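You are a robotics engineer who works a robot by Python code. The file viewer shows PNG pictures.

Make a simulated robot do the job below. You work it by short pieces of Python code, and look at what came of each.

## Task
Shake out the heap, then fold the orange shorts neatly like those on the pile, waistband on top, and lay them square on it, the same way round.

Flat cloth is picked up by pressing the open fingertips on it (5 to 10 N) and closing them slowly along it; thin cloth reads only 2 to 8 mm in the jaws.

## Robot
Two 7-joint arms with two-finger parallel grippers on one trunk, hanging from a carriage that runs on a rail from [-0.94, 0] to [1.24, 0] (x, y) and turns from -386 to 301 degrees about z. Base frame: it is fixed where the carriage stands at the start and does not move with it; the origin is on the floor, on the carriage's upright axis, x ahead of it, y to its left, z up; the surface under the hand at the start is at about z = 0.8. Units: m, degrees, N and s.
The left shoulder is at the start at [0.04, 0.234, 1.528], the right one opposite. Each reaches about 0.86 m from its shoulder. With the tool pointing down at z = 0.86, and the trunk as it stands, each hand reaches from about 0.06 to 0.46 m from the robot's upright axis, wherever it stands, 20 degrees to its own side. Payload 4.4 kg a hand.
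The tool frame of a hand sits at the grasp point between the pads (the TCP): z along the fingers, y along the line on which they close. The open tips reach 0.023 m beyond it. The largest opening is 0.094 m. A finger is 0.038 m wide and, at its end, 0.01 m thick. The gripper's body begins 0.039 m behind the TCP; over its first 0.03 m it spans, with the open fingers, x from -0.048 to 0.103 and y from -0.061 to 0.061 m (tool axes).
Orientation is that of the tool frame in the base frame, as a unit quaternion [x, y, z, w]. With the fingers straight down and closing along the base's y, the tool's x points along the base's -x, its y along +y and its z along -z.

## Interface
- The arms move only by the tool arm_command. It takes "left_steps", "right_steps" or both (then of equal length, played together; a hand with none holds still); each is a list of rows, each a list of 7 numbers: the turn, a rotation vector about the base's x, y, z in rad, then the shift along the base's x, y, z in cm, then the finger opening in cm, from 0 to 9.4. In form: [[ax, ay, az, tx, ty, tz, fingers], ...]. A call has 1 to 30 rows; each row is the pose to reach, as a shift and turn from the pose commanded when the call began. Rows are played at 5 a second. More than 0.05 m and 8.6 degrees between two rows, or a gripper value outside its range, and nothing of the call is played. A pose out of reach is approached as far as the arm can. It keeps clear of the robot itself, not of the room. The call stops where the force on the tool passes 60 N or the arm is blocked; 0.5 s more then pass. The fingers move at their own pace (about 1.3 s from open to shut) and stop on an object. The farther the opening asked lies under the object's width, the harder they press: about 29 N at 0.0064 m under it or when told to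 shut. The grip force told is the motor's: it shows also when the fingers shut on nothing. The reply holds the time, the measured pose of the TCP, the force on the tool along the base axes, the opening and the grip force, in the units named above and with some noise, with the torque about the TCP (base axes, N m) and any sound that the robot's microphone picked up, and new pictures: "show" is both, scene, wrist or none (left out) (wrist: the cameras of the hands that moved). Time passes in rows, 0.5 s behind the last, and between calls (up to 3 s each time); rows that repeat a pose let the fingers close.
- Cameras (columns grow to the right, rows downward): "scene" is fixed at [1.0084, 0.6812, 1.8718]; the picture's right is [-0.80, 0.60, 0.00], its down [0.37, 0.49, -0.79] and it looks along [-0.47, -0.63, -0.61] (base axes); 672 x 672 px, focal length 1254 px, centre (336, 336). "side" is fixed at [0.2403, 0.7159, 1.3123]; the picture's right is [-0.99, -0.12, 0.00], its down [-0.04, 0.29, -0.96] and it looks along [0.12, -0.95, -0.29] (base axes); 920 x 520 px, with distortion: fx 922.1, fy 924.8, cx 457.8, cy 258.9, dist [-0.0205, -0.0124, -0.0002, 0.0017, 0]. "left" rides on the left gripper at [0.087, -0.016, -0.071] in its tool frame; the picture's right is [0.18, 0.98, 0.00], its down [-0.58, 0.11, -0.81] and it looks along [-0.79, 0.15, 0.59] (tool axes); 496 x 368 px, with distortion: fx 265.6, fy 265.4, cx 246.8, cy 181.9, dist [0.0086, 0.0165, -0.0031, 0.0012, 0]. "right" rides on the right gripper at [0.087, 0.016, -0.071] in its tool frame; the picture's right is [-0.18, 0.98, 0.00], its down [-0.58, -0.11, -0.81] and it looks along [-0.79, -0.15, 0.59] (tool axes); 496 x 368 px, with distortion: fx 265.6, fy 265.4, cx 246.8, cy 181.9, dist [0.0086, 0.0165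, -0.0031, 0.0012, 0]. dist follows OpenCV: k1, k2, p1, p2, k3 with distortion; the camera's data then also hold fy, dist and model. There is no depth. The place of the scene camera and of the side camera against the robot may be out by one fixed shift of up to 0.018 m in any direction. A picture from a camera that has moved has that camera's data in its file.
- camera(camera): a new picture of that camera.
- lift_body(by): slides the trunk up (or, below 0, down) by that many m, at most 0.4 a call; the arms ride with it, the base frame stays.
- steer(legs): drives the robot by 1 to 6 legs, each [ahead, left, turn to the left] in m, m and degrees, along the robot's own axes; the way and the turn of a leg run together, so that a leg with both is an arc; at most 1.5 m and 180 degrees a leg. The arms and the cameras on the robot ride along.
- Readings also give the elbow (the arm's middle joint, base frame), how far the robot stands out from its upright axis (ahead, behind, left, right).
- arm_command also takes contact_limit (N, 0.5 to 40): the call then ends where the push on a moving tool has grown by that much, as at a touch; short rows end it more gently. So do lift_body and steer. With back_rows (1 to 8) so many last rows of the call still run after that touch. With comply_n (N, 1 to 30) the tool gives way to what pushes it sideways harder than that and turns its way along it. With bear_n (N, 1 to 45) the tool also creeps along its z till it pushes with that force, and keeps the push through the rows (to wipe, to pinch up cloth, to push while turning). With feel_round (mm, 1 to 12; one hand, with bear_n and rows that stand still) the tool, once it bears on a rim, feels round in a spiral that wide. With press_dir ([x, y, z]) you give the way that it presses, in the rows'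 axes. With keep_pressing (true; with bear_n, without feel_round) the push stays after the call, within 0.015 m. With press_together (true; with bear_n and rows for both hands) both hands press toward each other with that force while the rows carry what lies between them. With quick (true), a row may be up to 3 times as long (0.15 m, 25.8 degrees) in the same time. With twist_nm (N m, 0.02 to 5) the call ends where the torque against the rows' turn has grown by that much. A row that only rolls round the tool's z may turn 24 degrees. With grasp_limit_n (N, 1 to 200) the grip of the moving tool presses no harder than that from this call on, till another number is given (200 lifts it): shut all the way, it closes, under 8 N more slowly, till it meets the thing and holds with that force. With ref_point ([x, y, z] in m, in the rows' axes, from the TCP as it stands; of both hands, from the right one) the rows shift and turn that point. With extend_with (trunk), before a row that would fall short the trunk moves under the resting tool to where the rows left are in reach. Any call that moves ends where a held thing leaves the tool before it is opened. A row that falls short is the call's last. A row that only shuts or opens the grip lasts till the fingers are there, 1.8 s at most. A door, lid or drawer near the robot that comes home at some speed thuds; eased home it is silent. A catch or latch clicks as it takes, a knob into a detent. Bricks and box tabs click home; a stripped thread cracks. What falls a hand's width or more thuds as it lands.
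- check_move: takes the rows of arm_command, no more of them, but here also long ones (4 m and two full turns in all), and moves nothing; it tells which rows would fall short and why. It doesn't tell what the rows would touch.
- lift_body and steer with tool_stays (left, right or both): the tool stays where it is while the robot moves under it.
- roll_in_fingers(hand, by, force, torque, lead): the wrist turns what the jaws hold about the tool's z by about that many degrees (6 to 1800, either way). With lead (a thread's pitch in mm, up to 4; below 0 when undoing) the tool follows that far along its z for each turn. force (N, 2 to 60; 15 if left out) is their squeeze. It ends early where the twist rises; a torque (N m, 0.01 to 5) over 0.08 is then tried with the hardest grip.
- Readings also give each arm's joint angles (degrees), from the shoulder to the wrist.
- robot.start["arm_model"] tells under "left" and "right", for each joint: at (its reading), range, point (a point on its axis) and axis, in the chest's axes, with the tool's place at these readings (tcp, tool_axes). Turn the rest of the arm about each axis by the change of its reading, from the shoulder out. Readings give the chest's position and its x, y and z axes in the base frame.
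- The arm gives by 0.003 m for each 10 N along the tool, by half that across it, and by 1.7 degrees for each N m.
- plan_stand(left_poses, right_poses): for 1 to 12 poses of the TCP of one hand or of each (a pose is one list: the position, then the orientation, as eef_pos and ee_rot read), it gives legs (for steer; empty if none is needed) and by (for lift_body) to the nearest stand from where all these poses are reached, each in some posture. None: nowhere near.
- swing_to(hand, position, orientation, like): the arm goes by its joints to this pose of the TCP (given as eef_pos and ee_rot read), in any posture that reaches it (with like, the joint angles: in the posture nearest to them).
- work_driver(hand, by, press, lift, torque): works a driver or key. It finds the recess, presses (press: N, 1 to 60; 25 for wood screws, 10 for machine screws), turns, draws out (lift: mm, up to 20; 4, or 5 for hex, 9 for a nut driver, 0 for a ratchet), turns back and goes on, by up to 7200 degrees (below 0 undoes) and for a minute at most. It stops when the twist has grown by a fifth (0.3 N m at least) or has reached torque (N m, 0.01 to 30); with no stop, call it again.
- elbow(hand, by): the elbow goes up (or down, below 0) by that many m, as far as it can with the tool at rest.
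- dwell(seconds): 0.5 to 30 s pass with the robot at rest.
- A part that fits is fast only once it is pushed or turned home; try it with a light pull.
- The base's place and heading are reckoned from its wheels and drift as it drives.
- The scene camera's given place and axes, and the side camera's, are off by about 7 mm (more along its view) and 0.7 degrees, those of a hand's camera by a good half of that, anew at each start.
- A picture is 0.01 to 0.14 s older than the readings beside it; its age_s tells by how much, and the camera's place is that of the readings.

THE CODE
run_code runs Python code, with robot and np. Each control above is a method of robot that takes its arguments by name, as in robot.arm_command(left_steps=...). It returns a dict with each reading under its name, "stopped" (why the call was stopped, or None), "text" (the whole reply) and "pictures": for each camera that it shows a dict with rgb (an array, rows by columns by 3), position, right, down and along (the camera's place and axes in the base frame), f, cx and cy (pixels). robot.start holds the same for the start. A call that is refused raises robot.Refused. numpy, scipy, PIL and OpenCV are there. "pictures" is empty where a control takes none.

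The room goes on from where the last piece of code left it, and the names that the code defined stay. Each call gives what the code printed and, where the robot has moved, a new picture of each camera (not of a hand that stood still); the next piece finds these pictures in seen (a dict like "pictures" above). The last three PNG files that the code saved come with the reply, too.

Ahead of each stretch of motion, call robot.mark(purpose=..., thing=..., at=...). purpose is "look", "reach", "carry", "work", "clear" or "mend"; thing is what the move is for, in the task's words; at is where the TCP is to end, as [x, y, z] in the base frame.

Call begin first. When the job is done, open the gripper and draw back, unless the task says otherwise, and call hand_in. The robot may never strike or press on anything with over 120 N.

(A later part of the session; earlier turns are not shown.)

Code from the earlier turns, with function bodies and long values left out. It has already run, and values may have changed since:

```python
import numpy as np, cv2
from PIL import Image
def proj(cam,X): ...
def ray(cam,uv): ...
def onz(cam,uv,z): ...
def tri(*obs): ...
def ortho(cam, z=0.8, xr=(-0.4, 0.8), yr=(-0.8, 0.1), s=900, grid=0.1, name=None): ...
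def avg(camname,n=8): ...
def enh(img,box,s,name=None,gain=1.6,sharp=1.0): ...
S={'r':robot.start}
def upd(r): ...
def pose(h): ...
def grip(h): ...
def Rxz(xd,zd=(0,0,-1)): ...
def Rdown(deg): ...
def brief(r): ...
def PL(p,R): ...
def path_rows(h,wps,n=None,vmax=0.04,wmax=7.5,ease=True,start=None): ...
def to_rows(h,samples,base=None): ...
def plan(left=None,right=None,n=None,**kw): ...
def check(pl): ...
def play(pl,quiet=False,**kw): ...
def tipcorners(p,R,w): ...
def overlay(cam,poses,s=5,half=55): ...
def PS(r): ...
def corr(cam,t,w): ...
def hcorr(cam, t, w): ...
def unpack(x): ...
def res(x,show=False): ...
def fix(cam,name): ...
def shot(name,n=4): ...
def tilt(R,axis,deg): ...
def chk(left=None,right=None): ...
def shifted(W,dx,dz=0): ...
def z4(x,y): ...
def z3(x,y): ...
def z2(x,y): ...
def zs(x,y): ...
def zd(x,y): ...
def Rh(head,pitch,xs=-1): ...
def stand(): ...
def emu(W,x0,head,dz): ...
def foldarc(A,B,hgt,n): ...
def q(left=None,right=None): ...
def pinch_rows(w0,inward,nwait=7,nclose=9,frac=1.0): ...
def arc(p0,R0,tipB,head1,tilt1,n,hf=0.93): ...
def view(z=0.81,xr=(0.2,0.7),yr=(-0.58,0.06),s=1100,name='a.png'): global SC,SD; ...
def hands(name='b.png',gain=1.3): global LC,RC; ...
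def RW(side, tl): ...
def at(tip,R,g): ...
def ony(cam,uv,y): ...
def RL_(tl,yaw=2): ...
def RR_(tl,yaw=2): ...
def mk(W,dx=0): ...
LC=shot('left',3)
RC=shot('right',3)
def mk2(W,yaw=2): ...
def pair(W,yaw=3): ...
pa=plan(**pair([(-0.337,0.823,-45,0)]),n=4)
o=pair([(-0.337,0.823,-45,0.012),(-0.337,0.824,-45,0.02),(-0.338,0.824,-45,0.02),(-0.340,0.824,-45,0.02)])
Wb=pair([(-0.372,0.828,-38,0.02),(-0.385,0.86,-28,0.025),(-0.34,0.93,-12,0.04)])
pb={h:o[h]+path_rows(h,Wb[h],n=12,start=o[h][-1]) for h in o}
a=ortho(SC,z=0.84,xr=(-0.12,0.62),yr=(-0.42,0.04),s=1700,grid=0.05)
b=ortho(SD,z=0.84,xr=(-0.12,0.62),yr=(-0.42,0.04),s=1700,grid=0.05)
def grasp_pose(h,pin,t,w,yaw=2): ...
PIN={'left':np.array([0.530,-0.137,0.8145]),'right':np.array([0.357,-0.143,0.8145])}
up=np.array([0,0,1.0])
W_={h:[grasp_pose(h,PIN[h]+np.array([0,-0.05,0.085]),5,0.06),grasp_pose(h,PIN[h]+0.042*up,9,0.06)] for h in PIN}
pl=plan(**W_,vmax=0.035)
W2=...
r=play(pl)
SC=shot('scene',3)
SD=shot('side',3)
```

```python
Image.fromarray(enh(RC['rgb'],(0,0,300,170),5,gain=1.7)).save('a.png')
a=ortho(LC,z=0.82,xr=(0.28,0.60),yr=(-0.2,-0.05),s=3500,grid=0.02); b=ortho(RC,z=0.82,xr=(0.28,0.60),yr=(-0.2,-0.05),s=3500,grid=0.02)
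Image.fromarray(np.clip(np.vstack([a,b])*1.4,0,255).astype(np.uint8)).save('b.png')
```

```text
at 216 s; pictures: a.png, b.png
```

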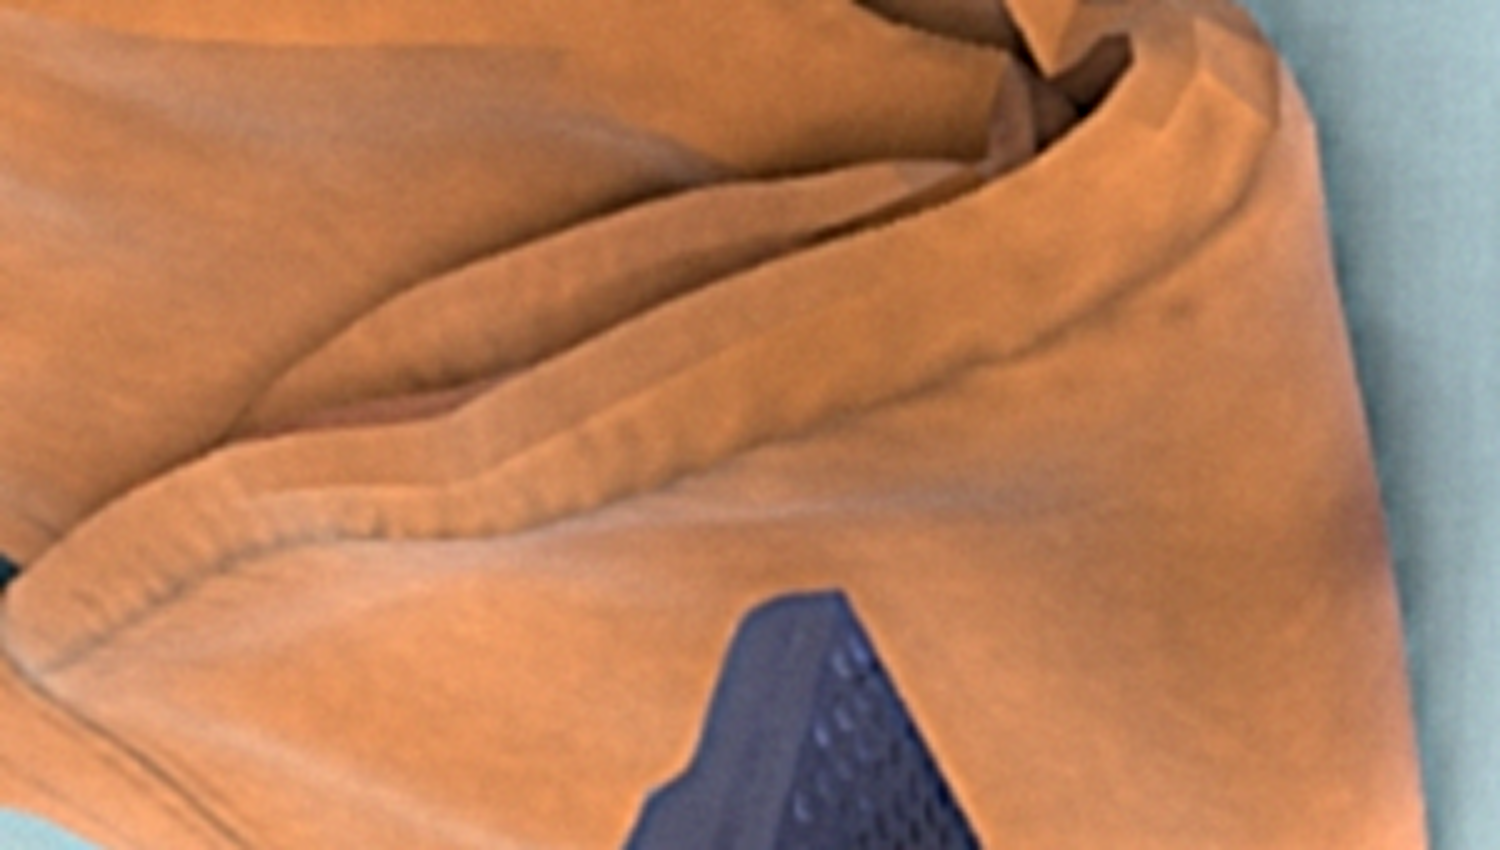

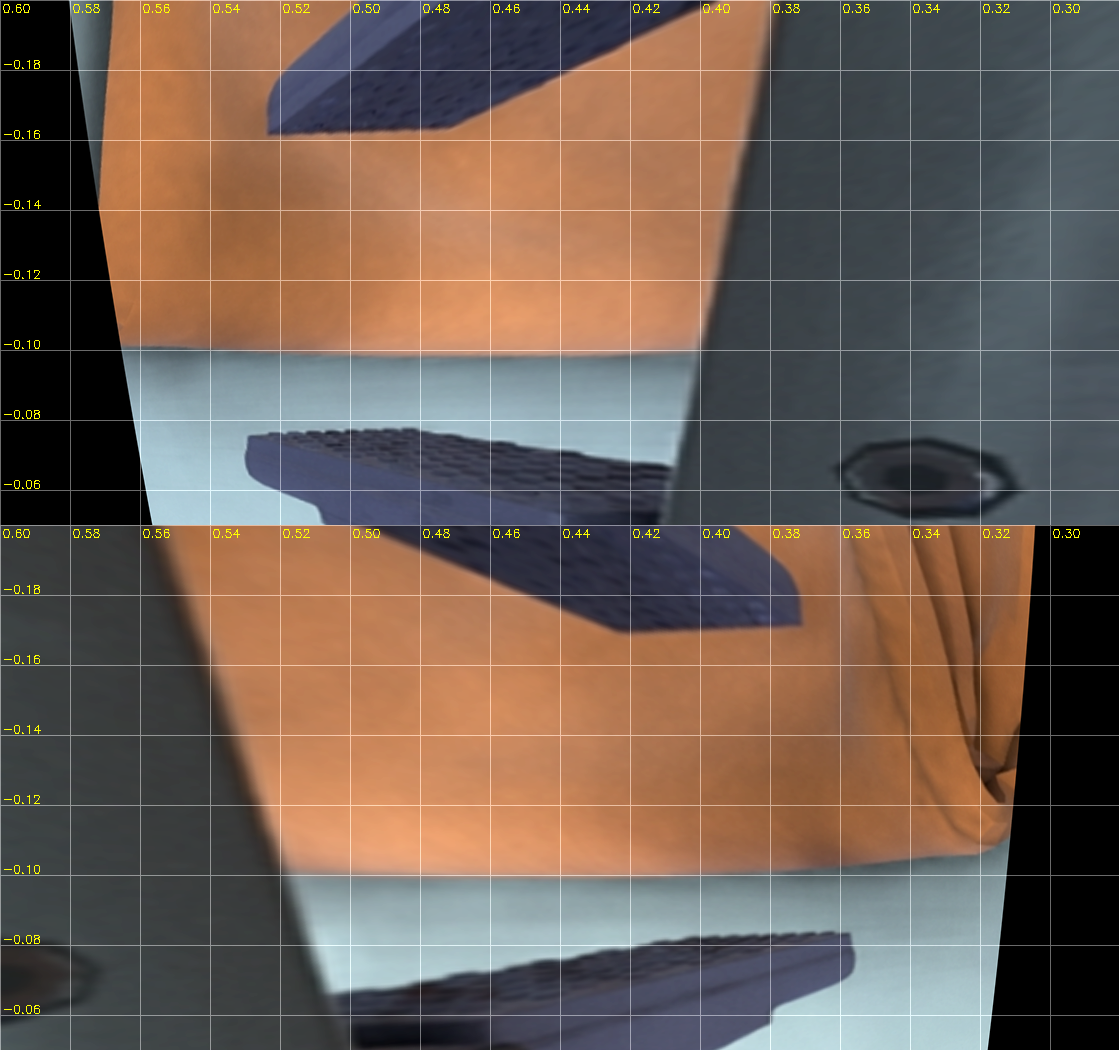

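```python
PIN={'left':np.array([0.530,-0.143,0.8145]),'right':np.array([0.357,-0.148,0.8145])}
w0=0.064
pl=plan(**{h:[grasp_pose(h,PIN[h]+0.003*up,8.5,w0)] for h in PIN},n=6)
r=play(pl,quiet=True); print(r['left_eef_pos'],r['left_force'],r['right_eef_pos'],r['right_force'],r['stopped'])
def tw(w): return min(25,np.degrees(np.arcsin(0.011/(w+0.01))))
pl={}
for h in PIN:
    s=[grasp_pose(h,PIN[h]+0.003*up,8.5,w0)]*6
    for g in np.linspace(w0,0,11)[1:]:
        w=max(g,0.013); p,R,_=grasp_pose(h,PIN[h]+0.003*up,tw(w),w); s.append((p,R,float(g)))
    pl[h]=s+[s[-1]]*4
r=play(pl,bear_n=7)
hands()
SC=shot('scene',3); SD=shot('side',3)
Image.fromarray(enh(SD['rgb'],(215,335,565,520),4,gain=1.7)).save('a.png')
Image.fromarray(enh(SC['rgb'],(130,380,480,630),4,gain=1.6)).save('c.png')
```

```text
[0.5286, -0.1081, 0.8354] [2.3, -0.3, -0.3] [0.356, -0.1129, 0.8355] [-0.1, -1.7, 1.2] None
time: 221.9
left_eef_pos: [0.5284, -0.1267, 0.8296]
left_ee_rot: [0.976, 0.014, -0.007, 0.217]
left_force: [-0.4, 2.6, 7.3]
left_mean force: [-0.26, 2.54, 7.01]
left_moment: [0.04, -0.06, -0.05]
left_grip_width: 0.0099
left_grip_force: 29.2
left_joint angles: [30.2, 20.8, -126.6, 105.2, -8.3, -85.1, 36.8]
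left_elbow: [0.79, -0.205, 1.108]
right_eef_pos: [0.3574, -0.1321, 0.8314]
right_ee_rot: [-0.014, 0.976, -0.217, 0.001]
right_force: [1.4, 0.2, 7.6]
right_mean force: [1.12, 0.66, 8.44]
right_moment: [0.08, 0.04, -0.26]
right_grip_width: 0.0105
right_grip_force: 27.4
right_joint angles: [31.5, 21.8, -127.3, 106.1, -8.0, -84.4, 33.7]
right_elbow: [0.096, -0.209, 1.113]
left joints allow a turn about the tool's z of: [230.0, -230.0]
right joints allow a turn about the tool's z of: [240.0, -220.0]
trunk travel left (down, up): [-0.565, 0.205]
robot x, y, heading: [0.4407, 0.0014, -90.4]
stands out: [0.29, 0.09, 0.42, 0.43]
chest position: [0.4472, 0.0007, 1.4274]
chest axes: [[-0.0029, -1.0, -0.0003], [1.0, -0.0029, 0.0001], [-0.0001, -0.0003, 1.0]]
at 224 s; pictures: scene, right, left, side, b.png, a.png, c.png
```

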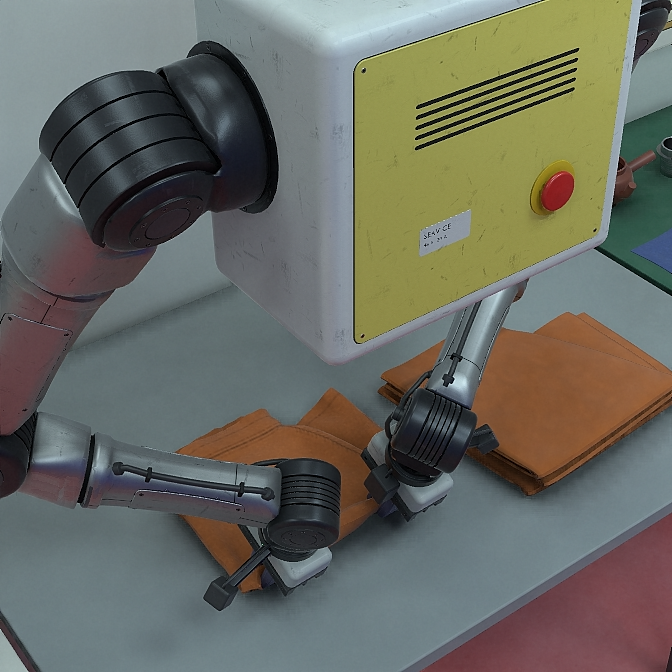

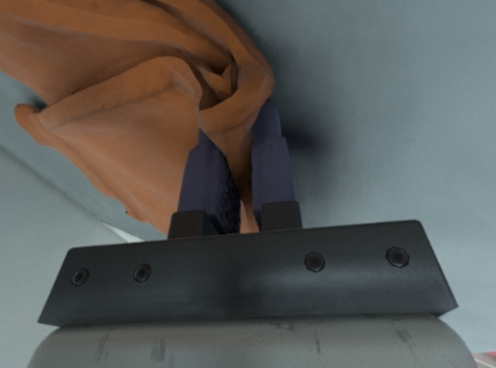

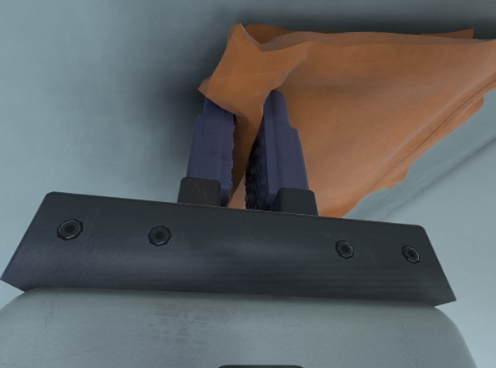

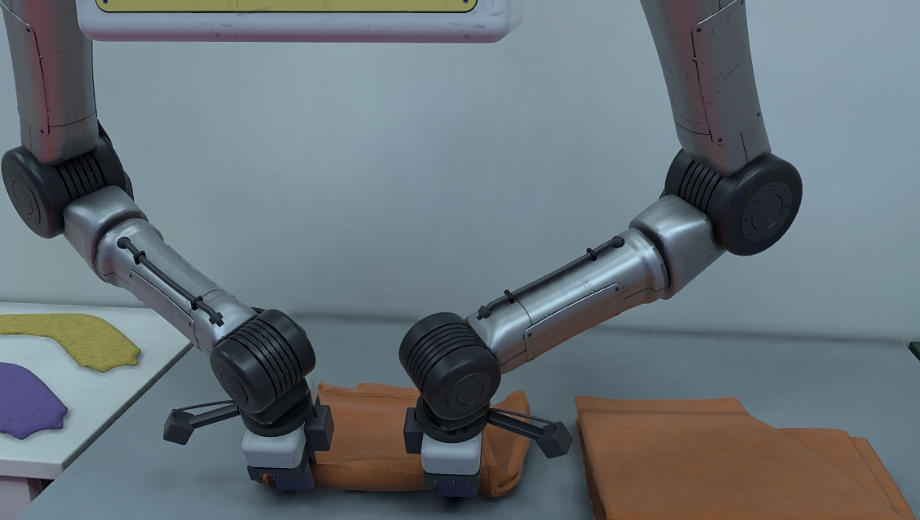

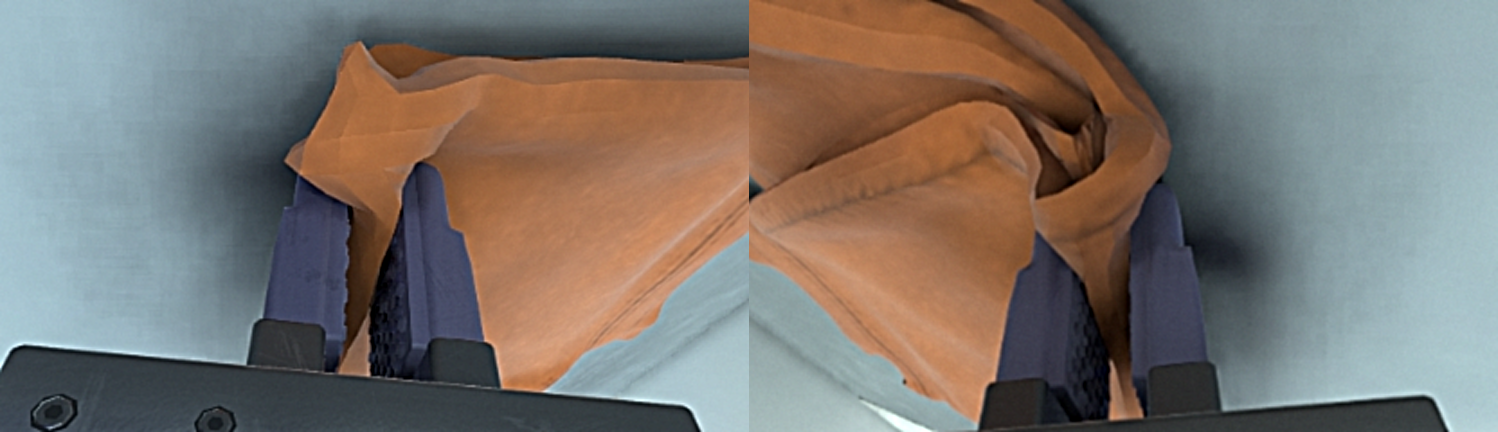

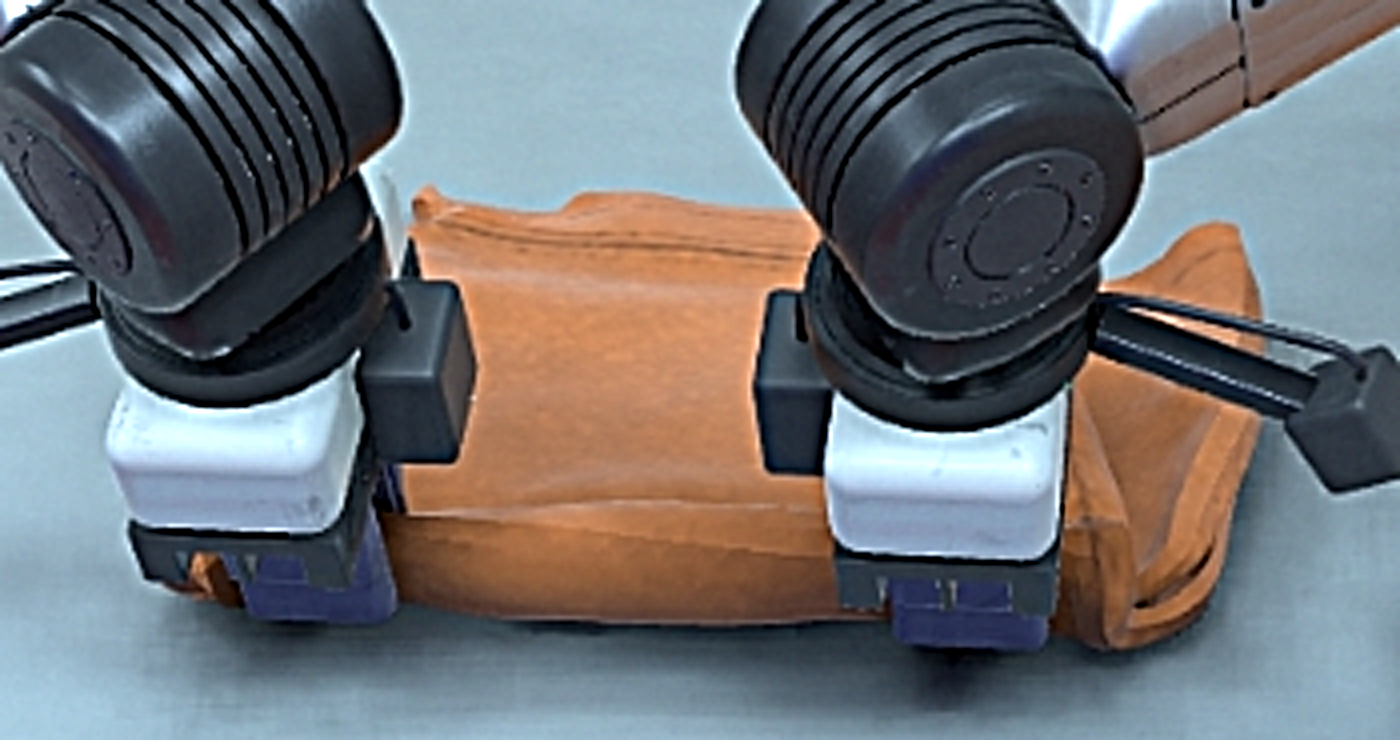

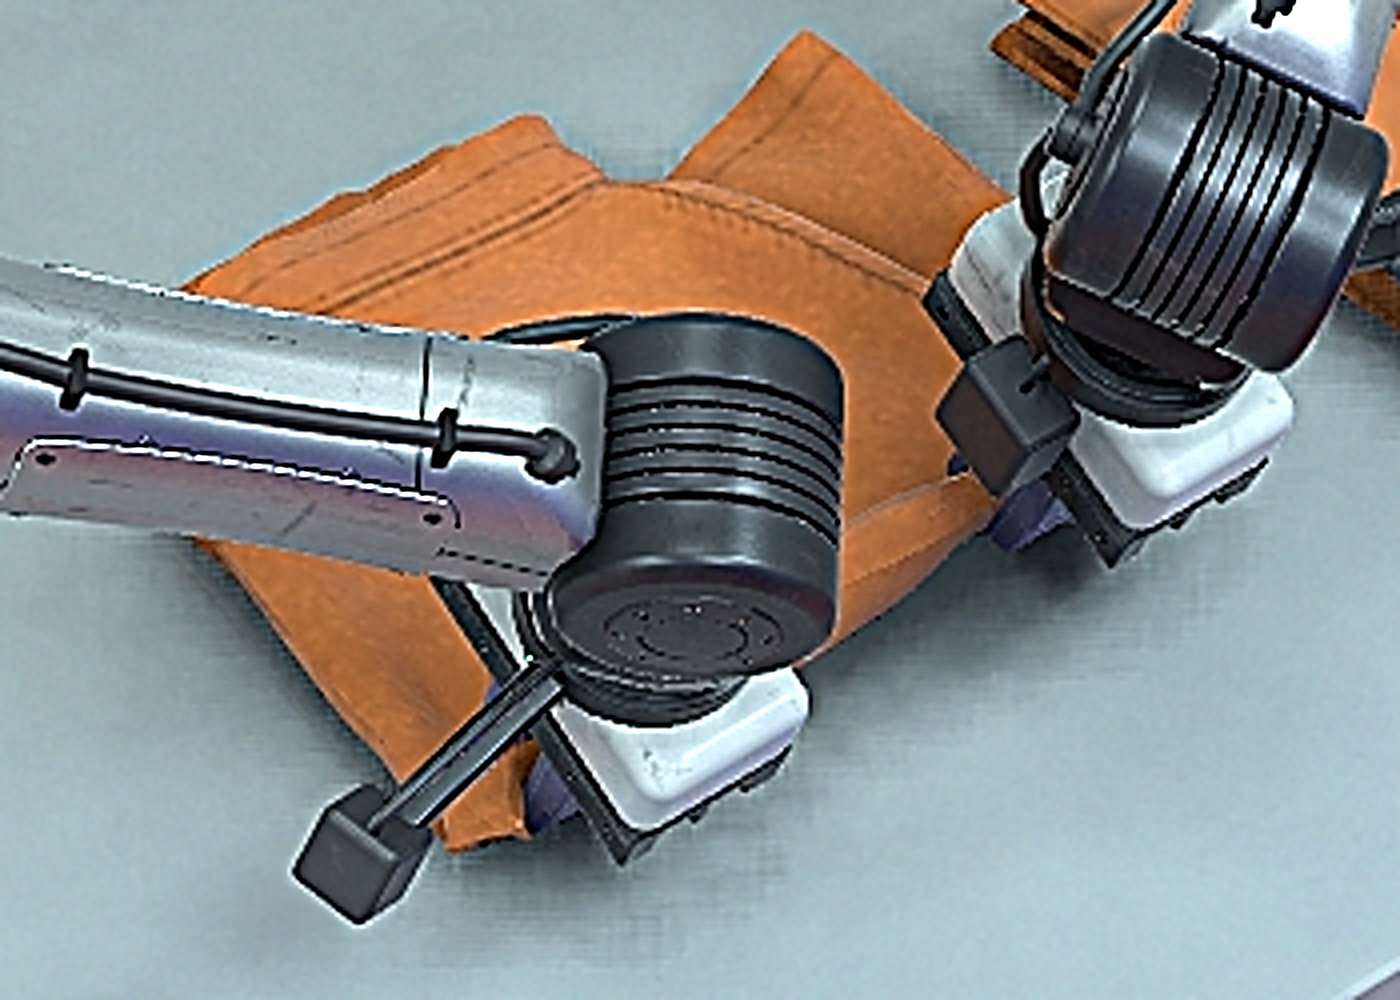

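```python
def tip(h):
    p,R=pose(h); return p+R.apply([0,0,0.023])
TL,TR=tip('left'),tip('right'); print(TL,TR,TL-TR)
sep=0.1715
def two(c,t,yaw,g=0,dz=0):
    d=np.array([np.cos(np.radians(yaw)),np.sin(np.radians(yaw)),0])*sep/2
    c=np.array(c,float)
    return at(c+d,RL_(t,yaw),g), at(c-d+np.array([0,0,dz]),RR_(t,yaw),g)
def mk3(W):
    s=[two(*w) for w in W]; return dict(left=[a for a,b in s],right=[b for a,b in s])
c0=(TL+TR)/2
robot.mark(purpose='carry',thing='orange shorts',at=[0.175,-0.06,0.88])
pl=plan(**mk3([(c0+np.array([0,-0.008,0.025]),22,2),(c0+np.array([0,-0.07,0.115]),10,2)]),vmax=0.025)
r=play(pl)
hands()
SC=shot('scene',3); SD=shot('side',3)
Image.fromarray(enh(SD['rgb'],(215,290,565,500),4,gain=1.7)).save('a.png')
Image.fromarray(enh(SC['rgb'],(130,350,480,600),4,gain=1.6)).save('c.png')
```

```text
[ 0.52822546 -0.13644782  0.80876854] [ 0.35758467 -0.14184313  0.81056644] [ 0.17064079  0.00539532 -0.0017979 ]
time: 225.8
left_eef_pos: [0.5294, -0.2039, 0.9455]
left_ee_rot: [0.996, 0.018, -0.002, 0.086]
left_force: [-0.5, -2.6, -0.7]
left_moment: [0.51, 0.2, -0.13]
left_grip_width: 0.0085
left_grip_force: 24.3
left_joint angles: [46.1, 27.9, -115.9, 124.9, 21.6, -85.3, 25.0]
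left_elbow: [0.831, -0.279, 1.18]
right_eef_pos: [0.3567, -0.2093, 0.9448]
right_ee_rot: [-0.019, 0.996, -0.086, -0.003]
right_force: [3.2, -0.1, -0.7]
right_moment: [0.13, 0.08, -0.13]
right_grip_width: 0.0088
right_grip_force: 22.4
right_joint angles: [44.4, 30.0, -113.2, 124.8, 21.2, -85.1, 17.2]
right_elbow: [0.05, -0.267, 1.177]
left joints allow a turn about the tool's z of: [230.0, -240.0]
right joints allow a turn about the tool's z of: [250.0, -220.0]
trunk travel left (down, up): [-0.565, 0.205]
robot x, y, heading: [0.4406, 0.0014, -90.4]
stands out: [0.36, 0.09, 0.46, 0.47]
chest position: [0.4471, 0.0006, 1.4279]
chest axes: [[-0.003, -1.0, -0.0002], [1.0, -0.003, -0.0001], [0.0001, -0.0002, 1.0]]
at 226 s; pictures: scene, right, left, side, b.png, a.png, c.png
```

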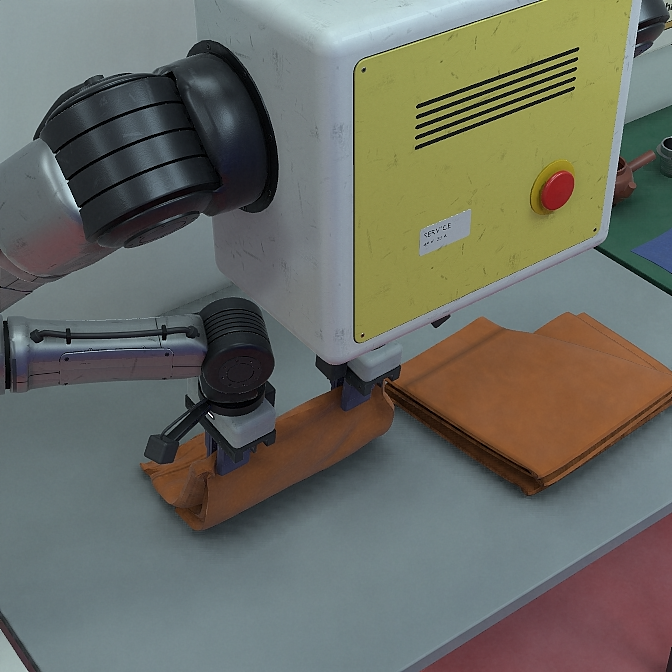

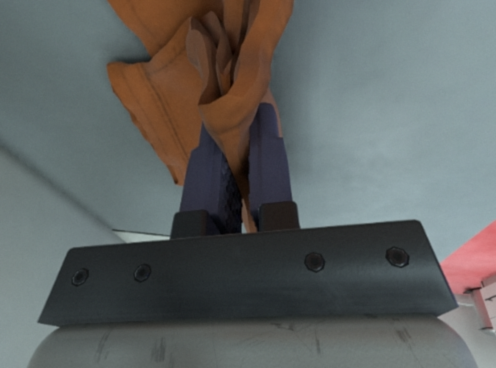

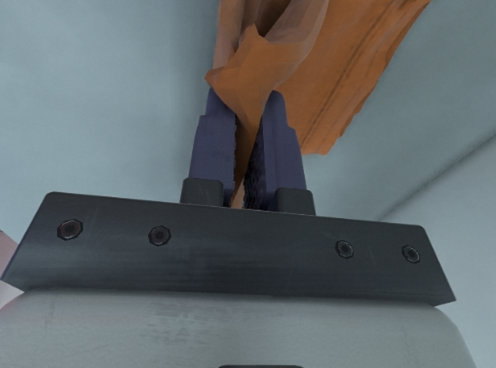

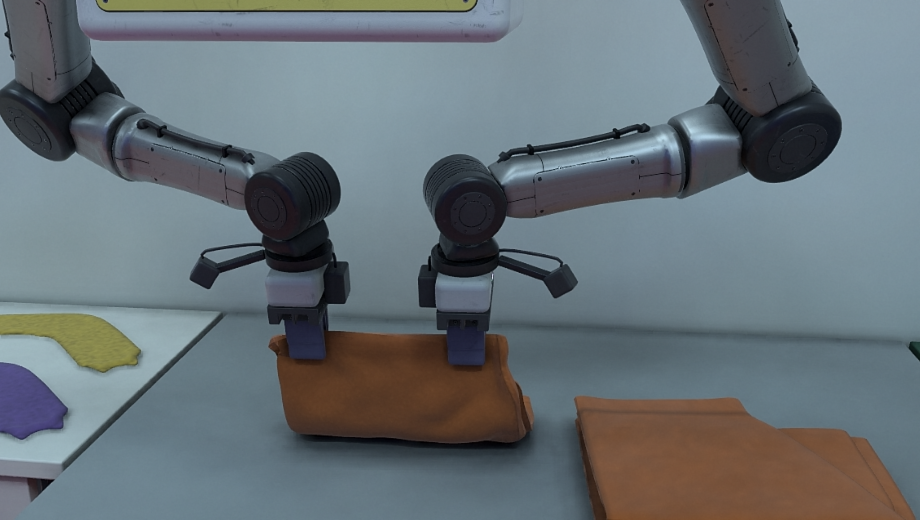

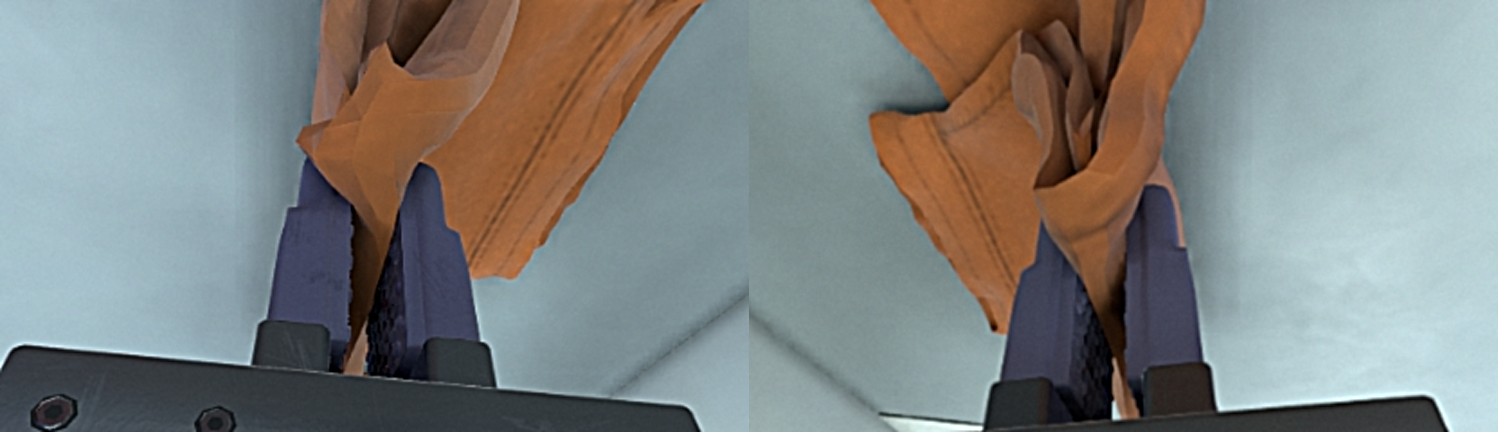

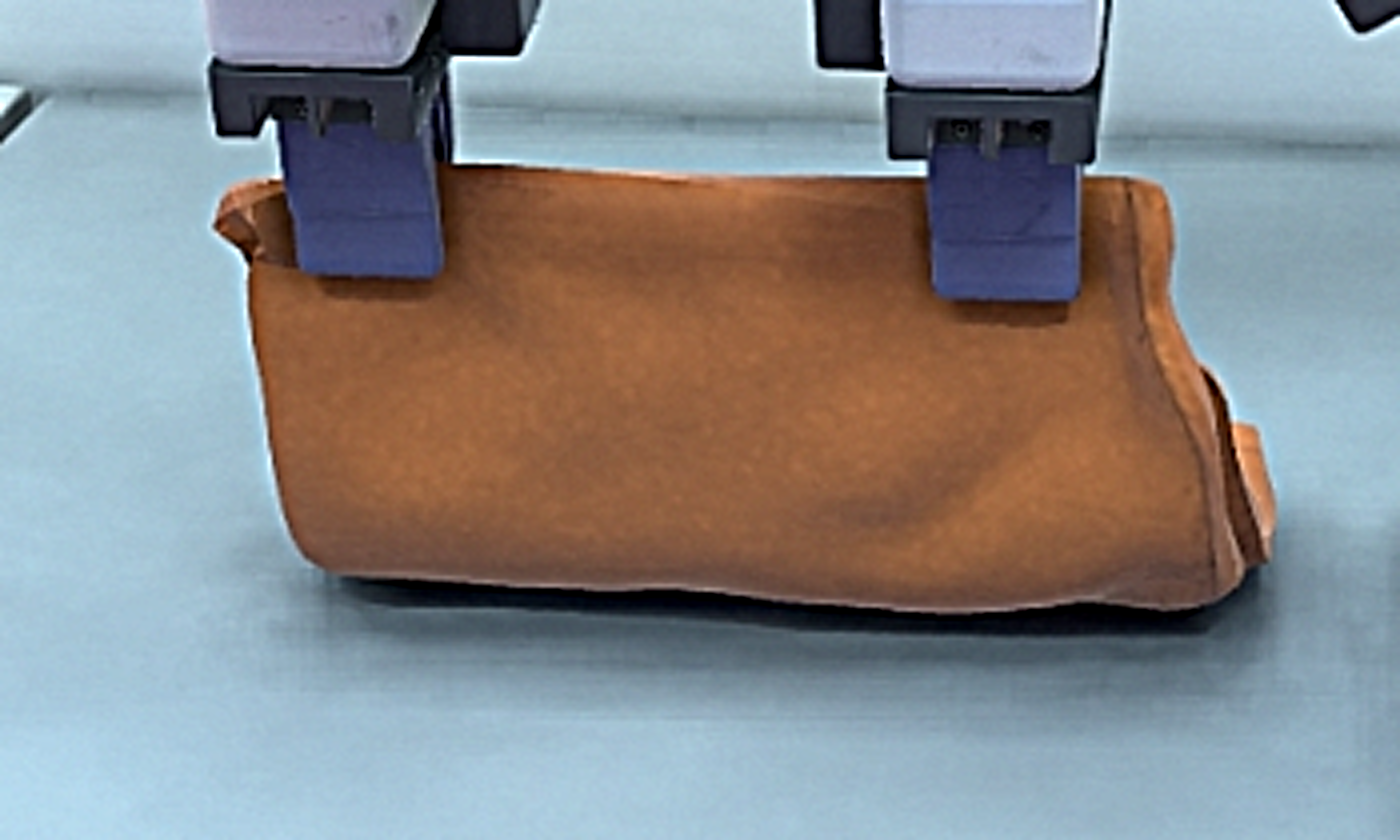

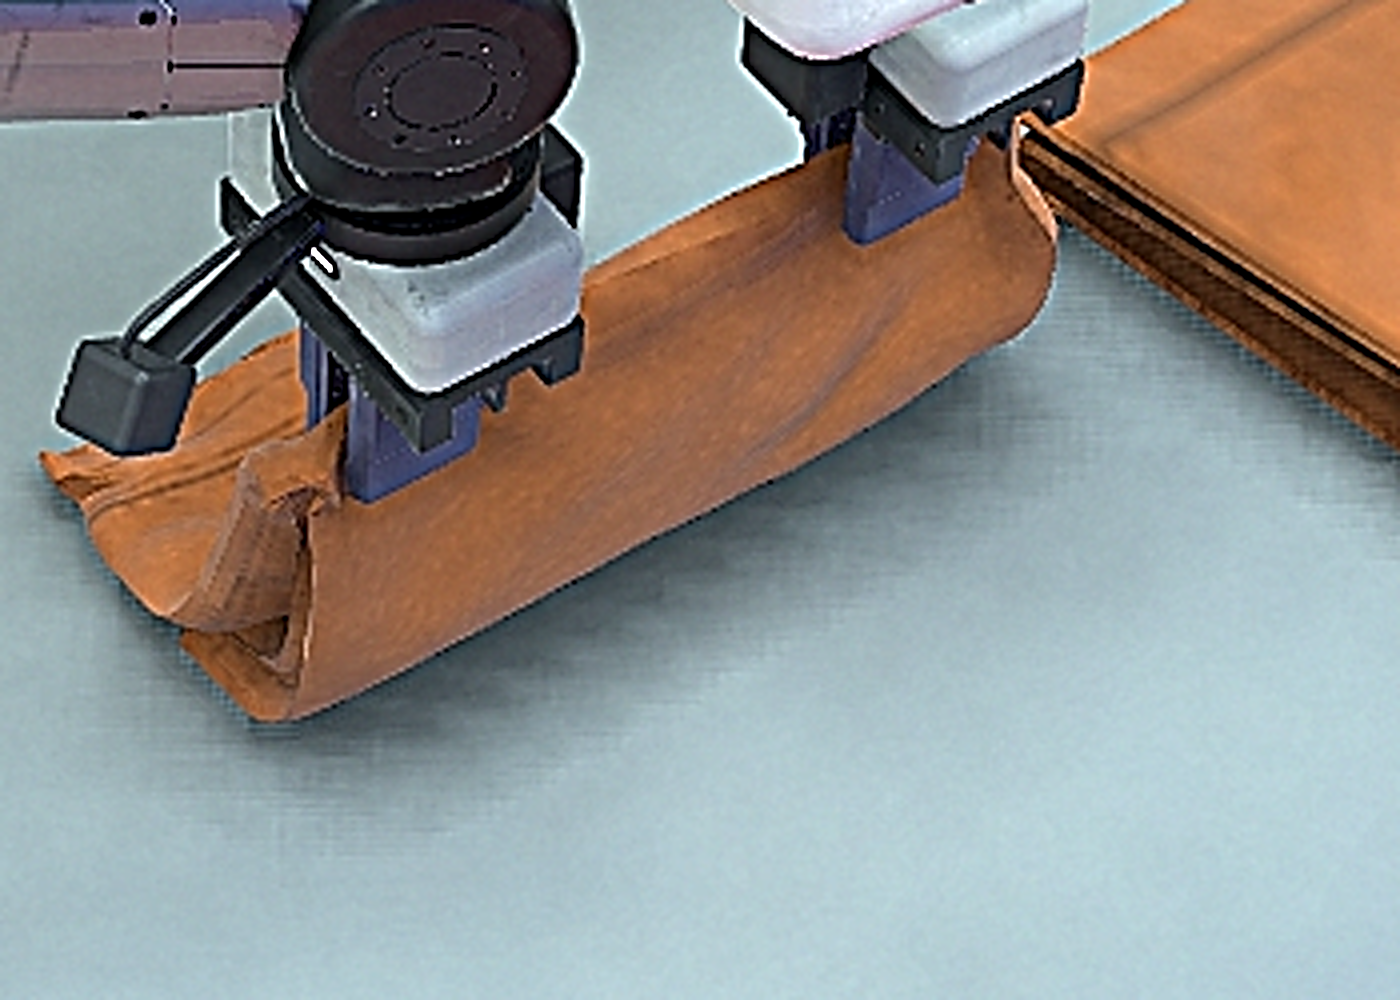

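```python
pl=plan(**mk3([((c0[0],-0.29,1.03),2,3.5),((c0[0],-0.335,1.108),0,5.2)]),vmax=0.025); _=check(pl)
r=play(pl,quiet=True); print(r['left_grip_width'],r['right_grip_width'],r['left_force'],r['right_force'],r['stopped'])
SD=shot('side',2); SC=shot('scene',2); hands()
Image.fromarray(enh(SD['rgb'],(215,120,665,450),3,gain=1.8)).save('a.png')
```

```text
every row is in reach
0.0085 0.0088 [1.0, -3.6, -1.6] [1.7, 0.5, -1.5] None
at 230 s; pictures: scene, right, left, side, b.png, a.png
```

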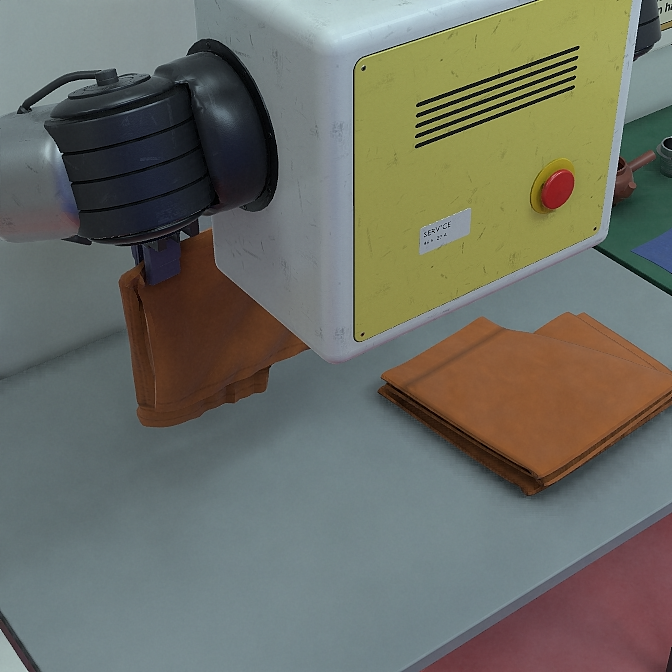

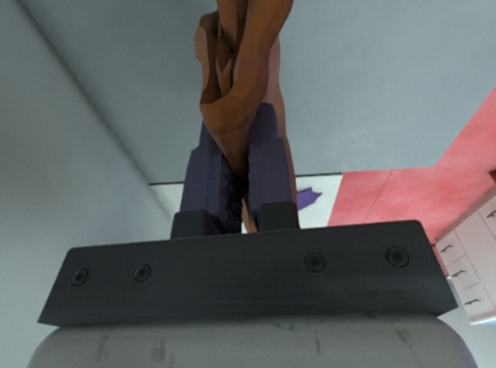

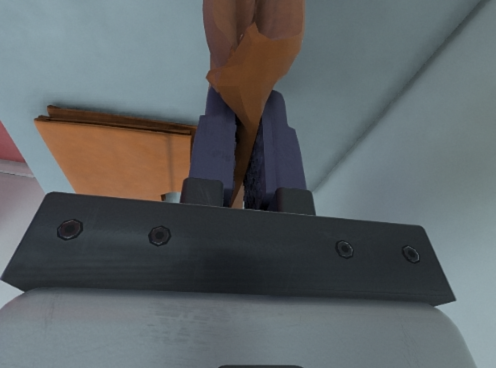

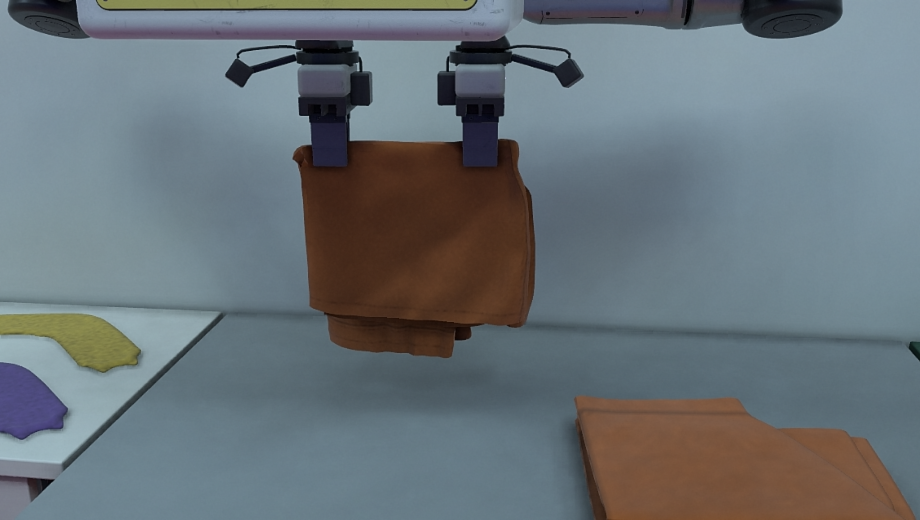

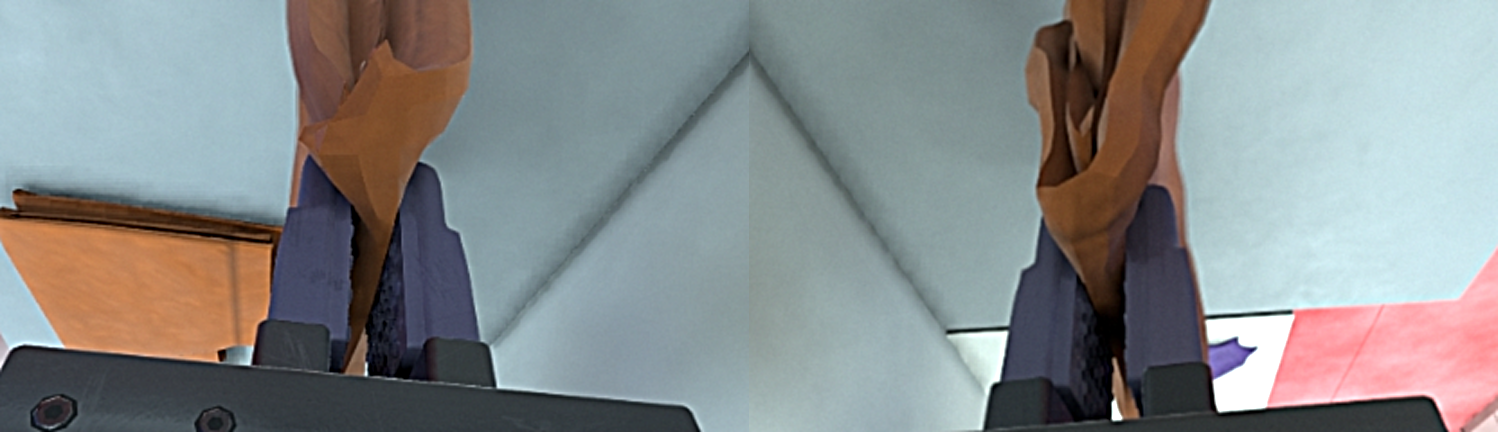

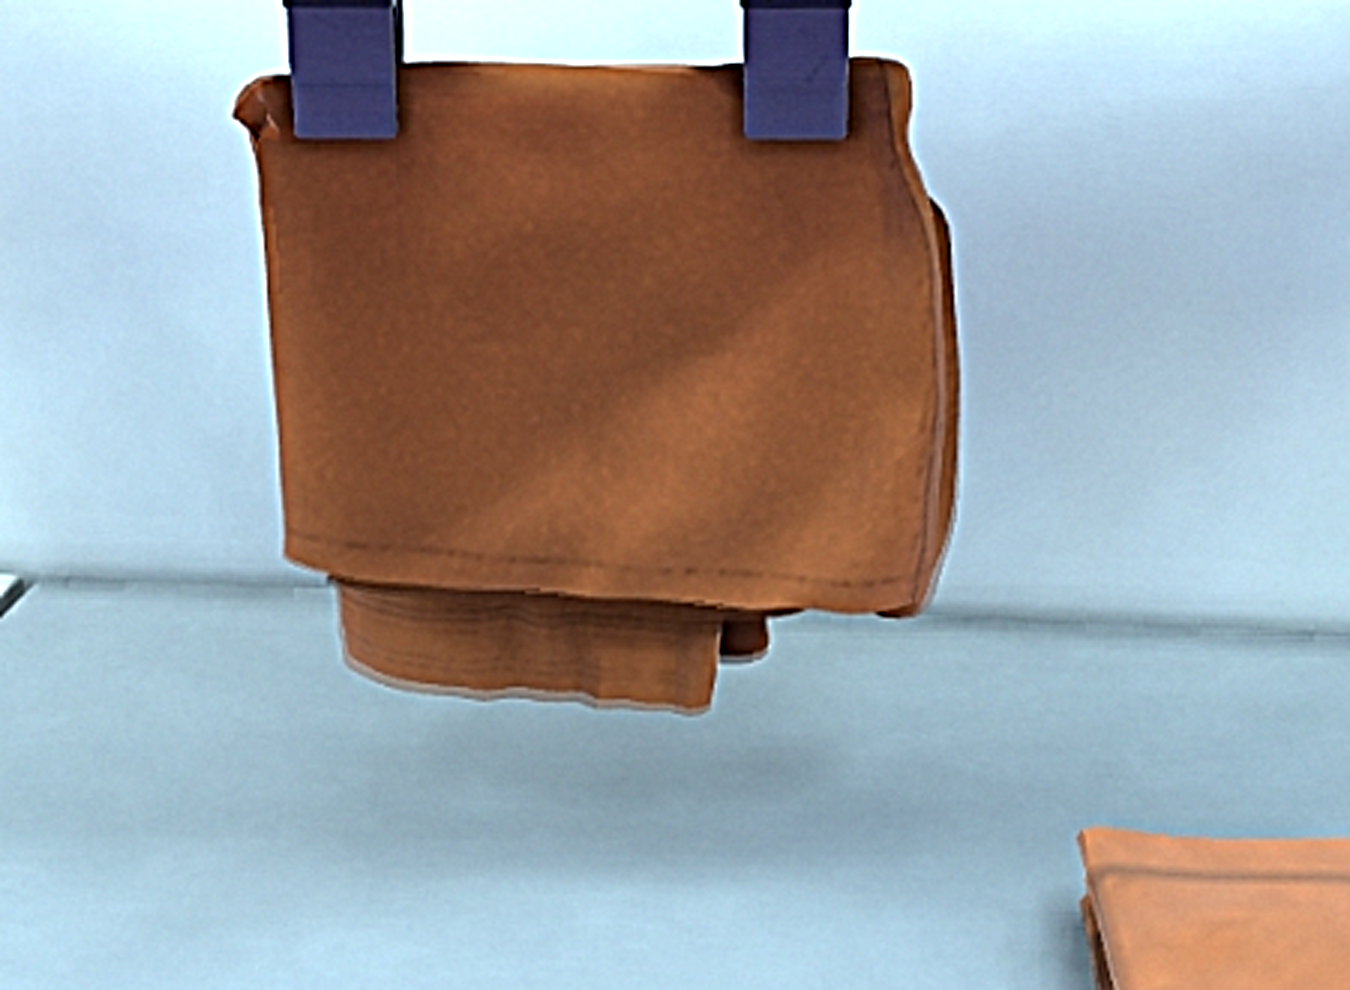

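```python
def fingertip_px(cam,h):
    p,R=pose(h); c=R.apply([0,1,0]); c=c if c[1]>0 else -c
    w=S['r'][h+'_grip_width']
    return proj(cam,p+R.apply([0,0,0.023])+c*(w/2+0.01))[0]
print('before',[fingertip_px(SD,h).round(1) for h in ('left','right')])
SDb=SD
r=upd(robot.steer(legs=[[0,-0.335,0]])); print(r['text'])
SD=shot('side',3); SC=shot('scene',3)
print('after',[fingertip_px(SD,h).round(1) for h in ('left','right')],[fingertip_px(SC,h).round(1) for h in ('left','right')])
Image.fromarray(enh(SD['rgb'],(540,110,920,480),3,gain=1.8)).save('a.png')
Image.fromarray(enh(SC['rgb'],(330,100,672,500),3,gain=1.6)).save('b.png')
```

```text
before [array([329.3, 165.4]), array([479.6, 166. ])]
time: 234.5
left_eef_pos: [0.2006, -0.3276, 1.1306]
left_ee_rot: [0.999, 0.049, 0.0, -0.002]
left_force: [-0.4, -3.2, 0.5]
left_moment: [0.47, 0.09, -0.13]
left_grip_width: 0.0085
left_grip_force: 24.7
left_joint angles: [68.8, 32.4, -94.3, 130.4, 66.4, -89.8, 14.1]
left_elbow: [0.527, -0.348, 1.306]
right_eef_pos: [0.0295, -0.3441, 1.1308]
right_ee_rot: [-0.049, 0.999, -0.001, -0.001]
right_force: [1.9, -0.7, -1.2]
right_moment: [0.2, 0.08, -0.21]
right_grip_width: 0.0088
right_grip_force: 23.0
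right_joint angles: [69.3, 33.4, -93.7, 128.5, 66.9, -89.2, 0.4]
right_elbow: [-0.296, -0.349, 1.31]
trunk travel left (down, up): [-0.566, 0.204]
robot x, y, heading: [0.1152, -0.0025, -89.6]
stands out: [0.43, 0.09, 0.47, 0.48]
chest position: [0.117, -0.0001, 1.429]
chest axes: [[0.0033, -1.0, -0.0001], [1.0, 0.0033, -0.0002], [0.0002, -0.0001, 1.0]]
after [array([620. , 172.2]), array([777. , 172.8])] [array([405.1, 183.3]), array([502.5, 136.1])]
at 235 s; pictures: scene, right, left, side, a.png, b.png
```

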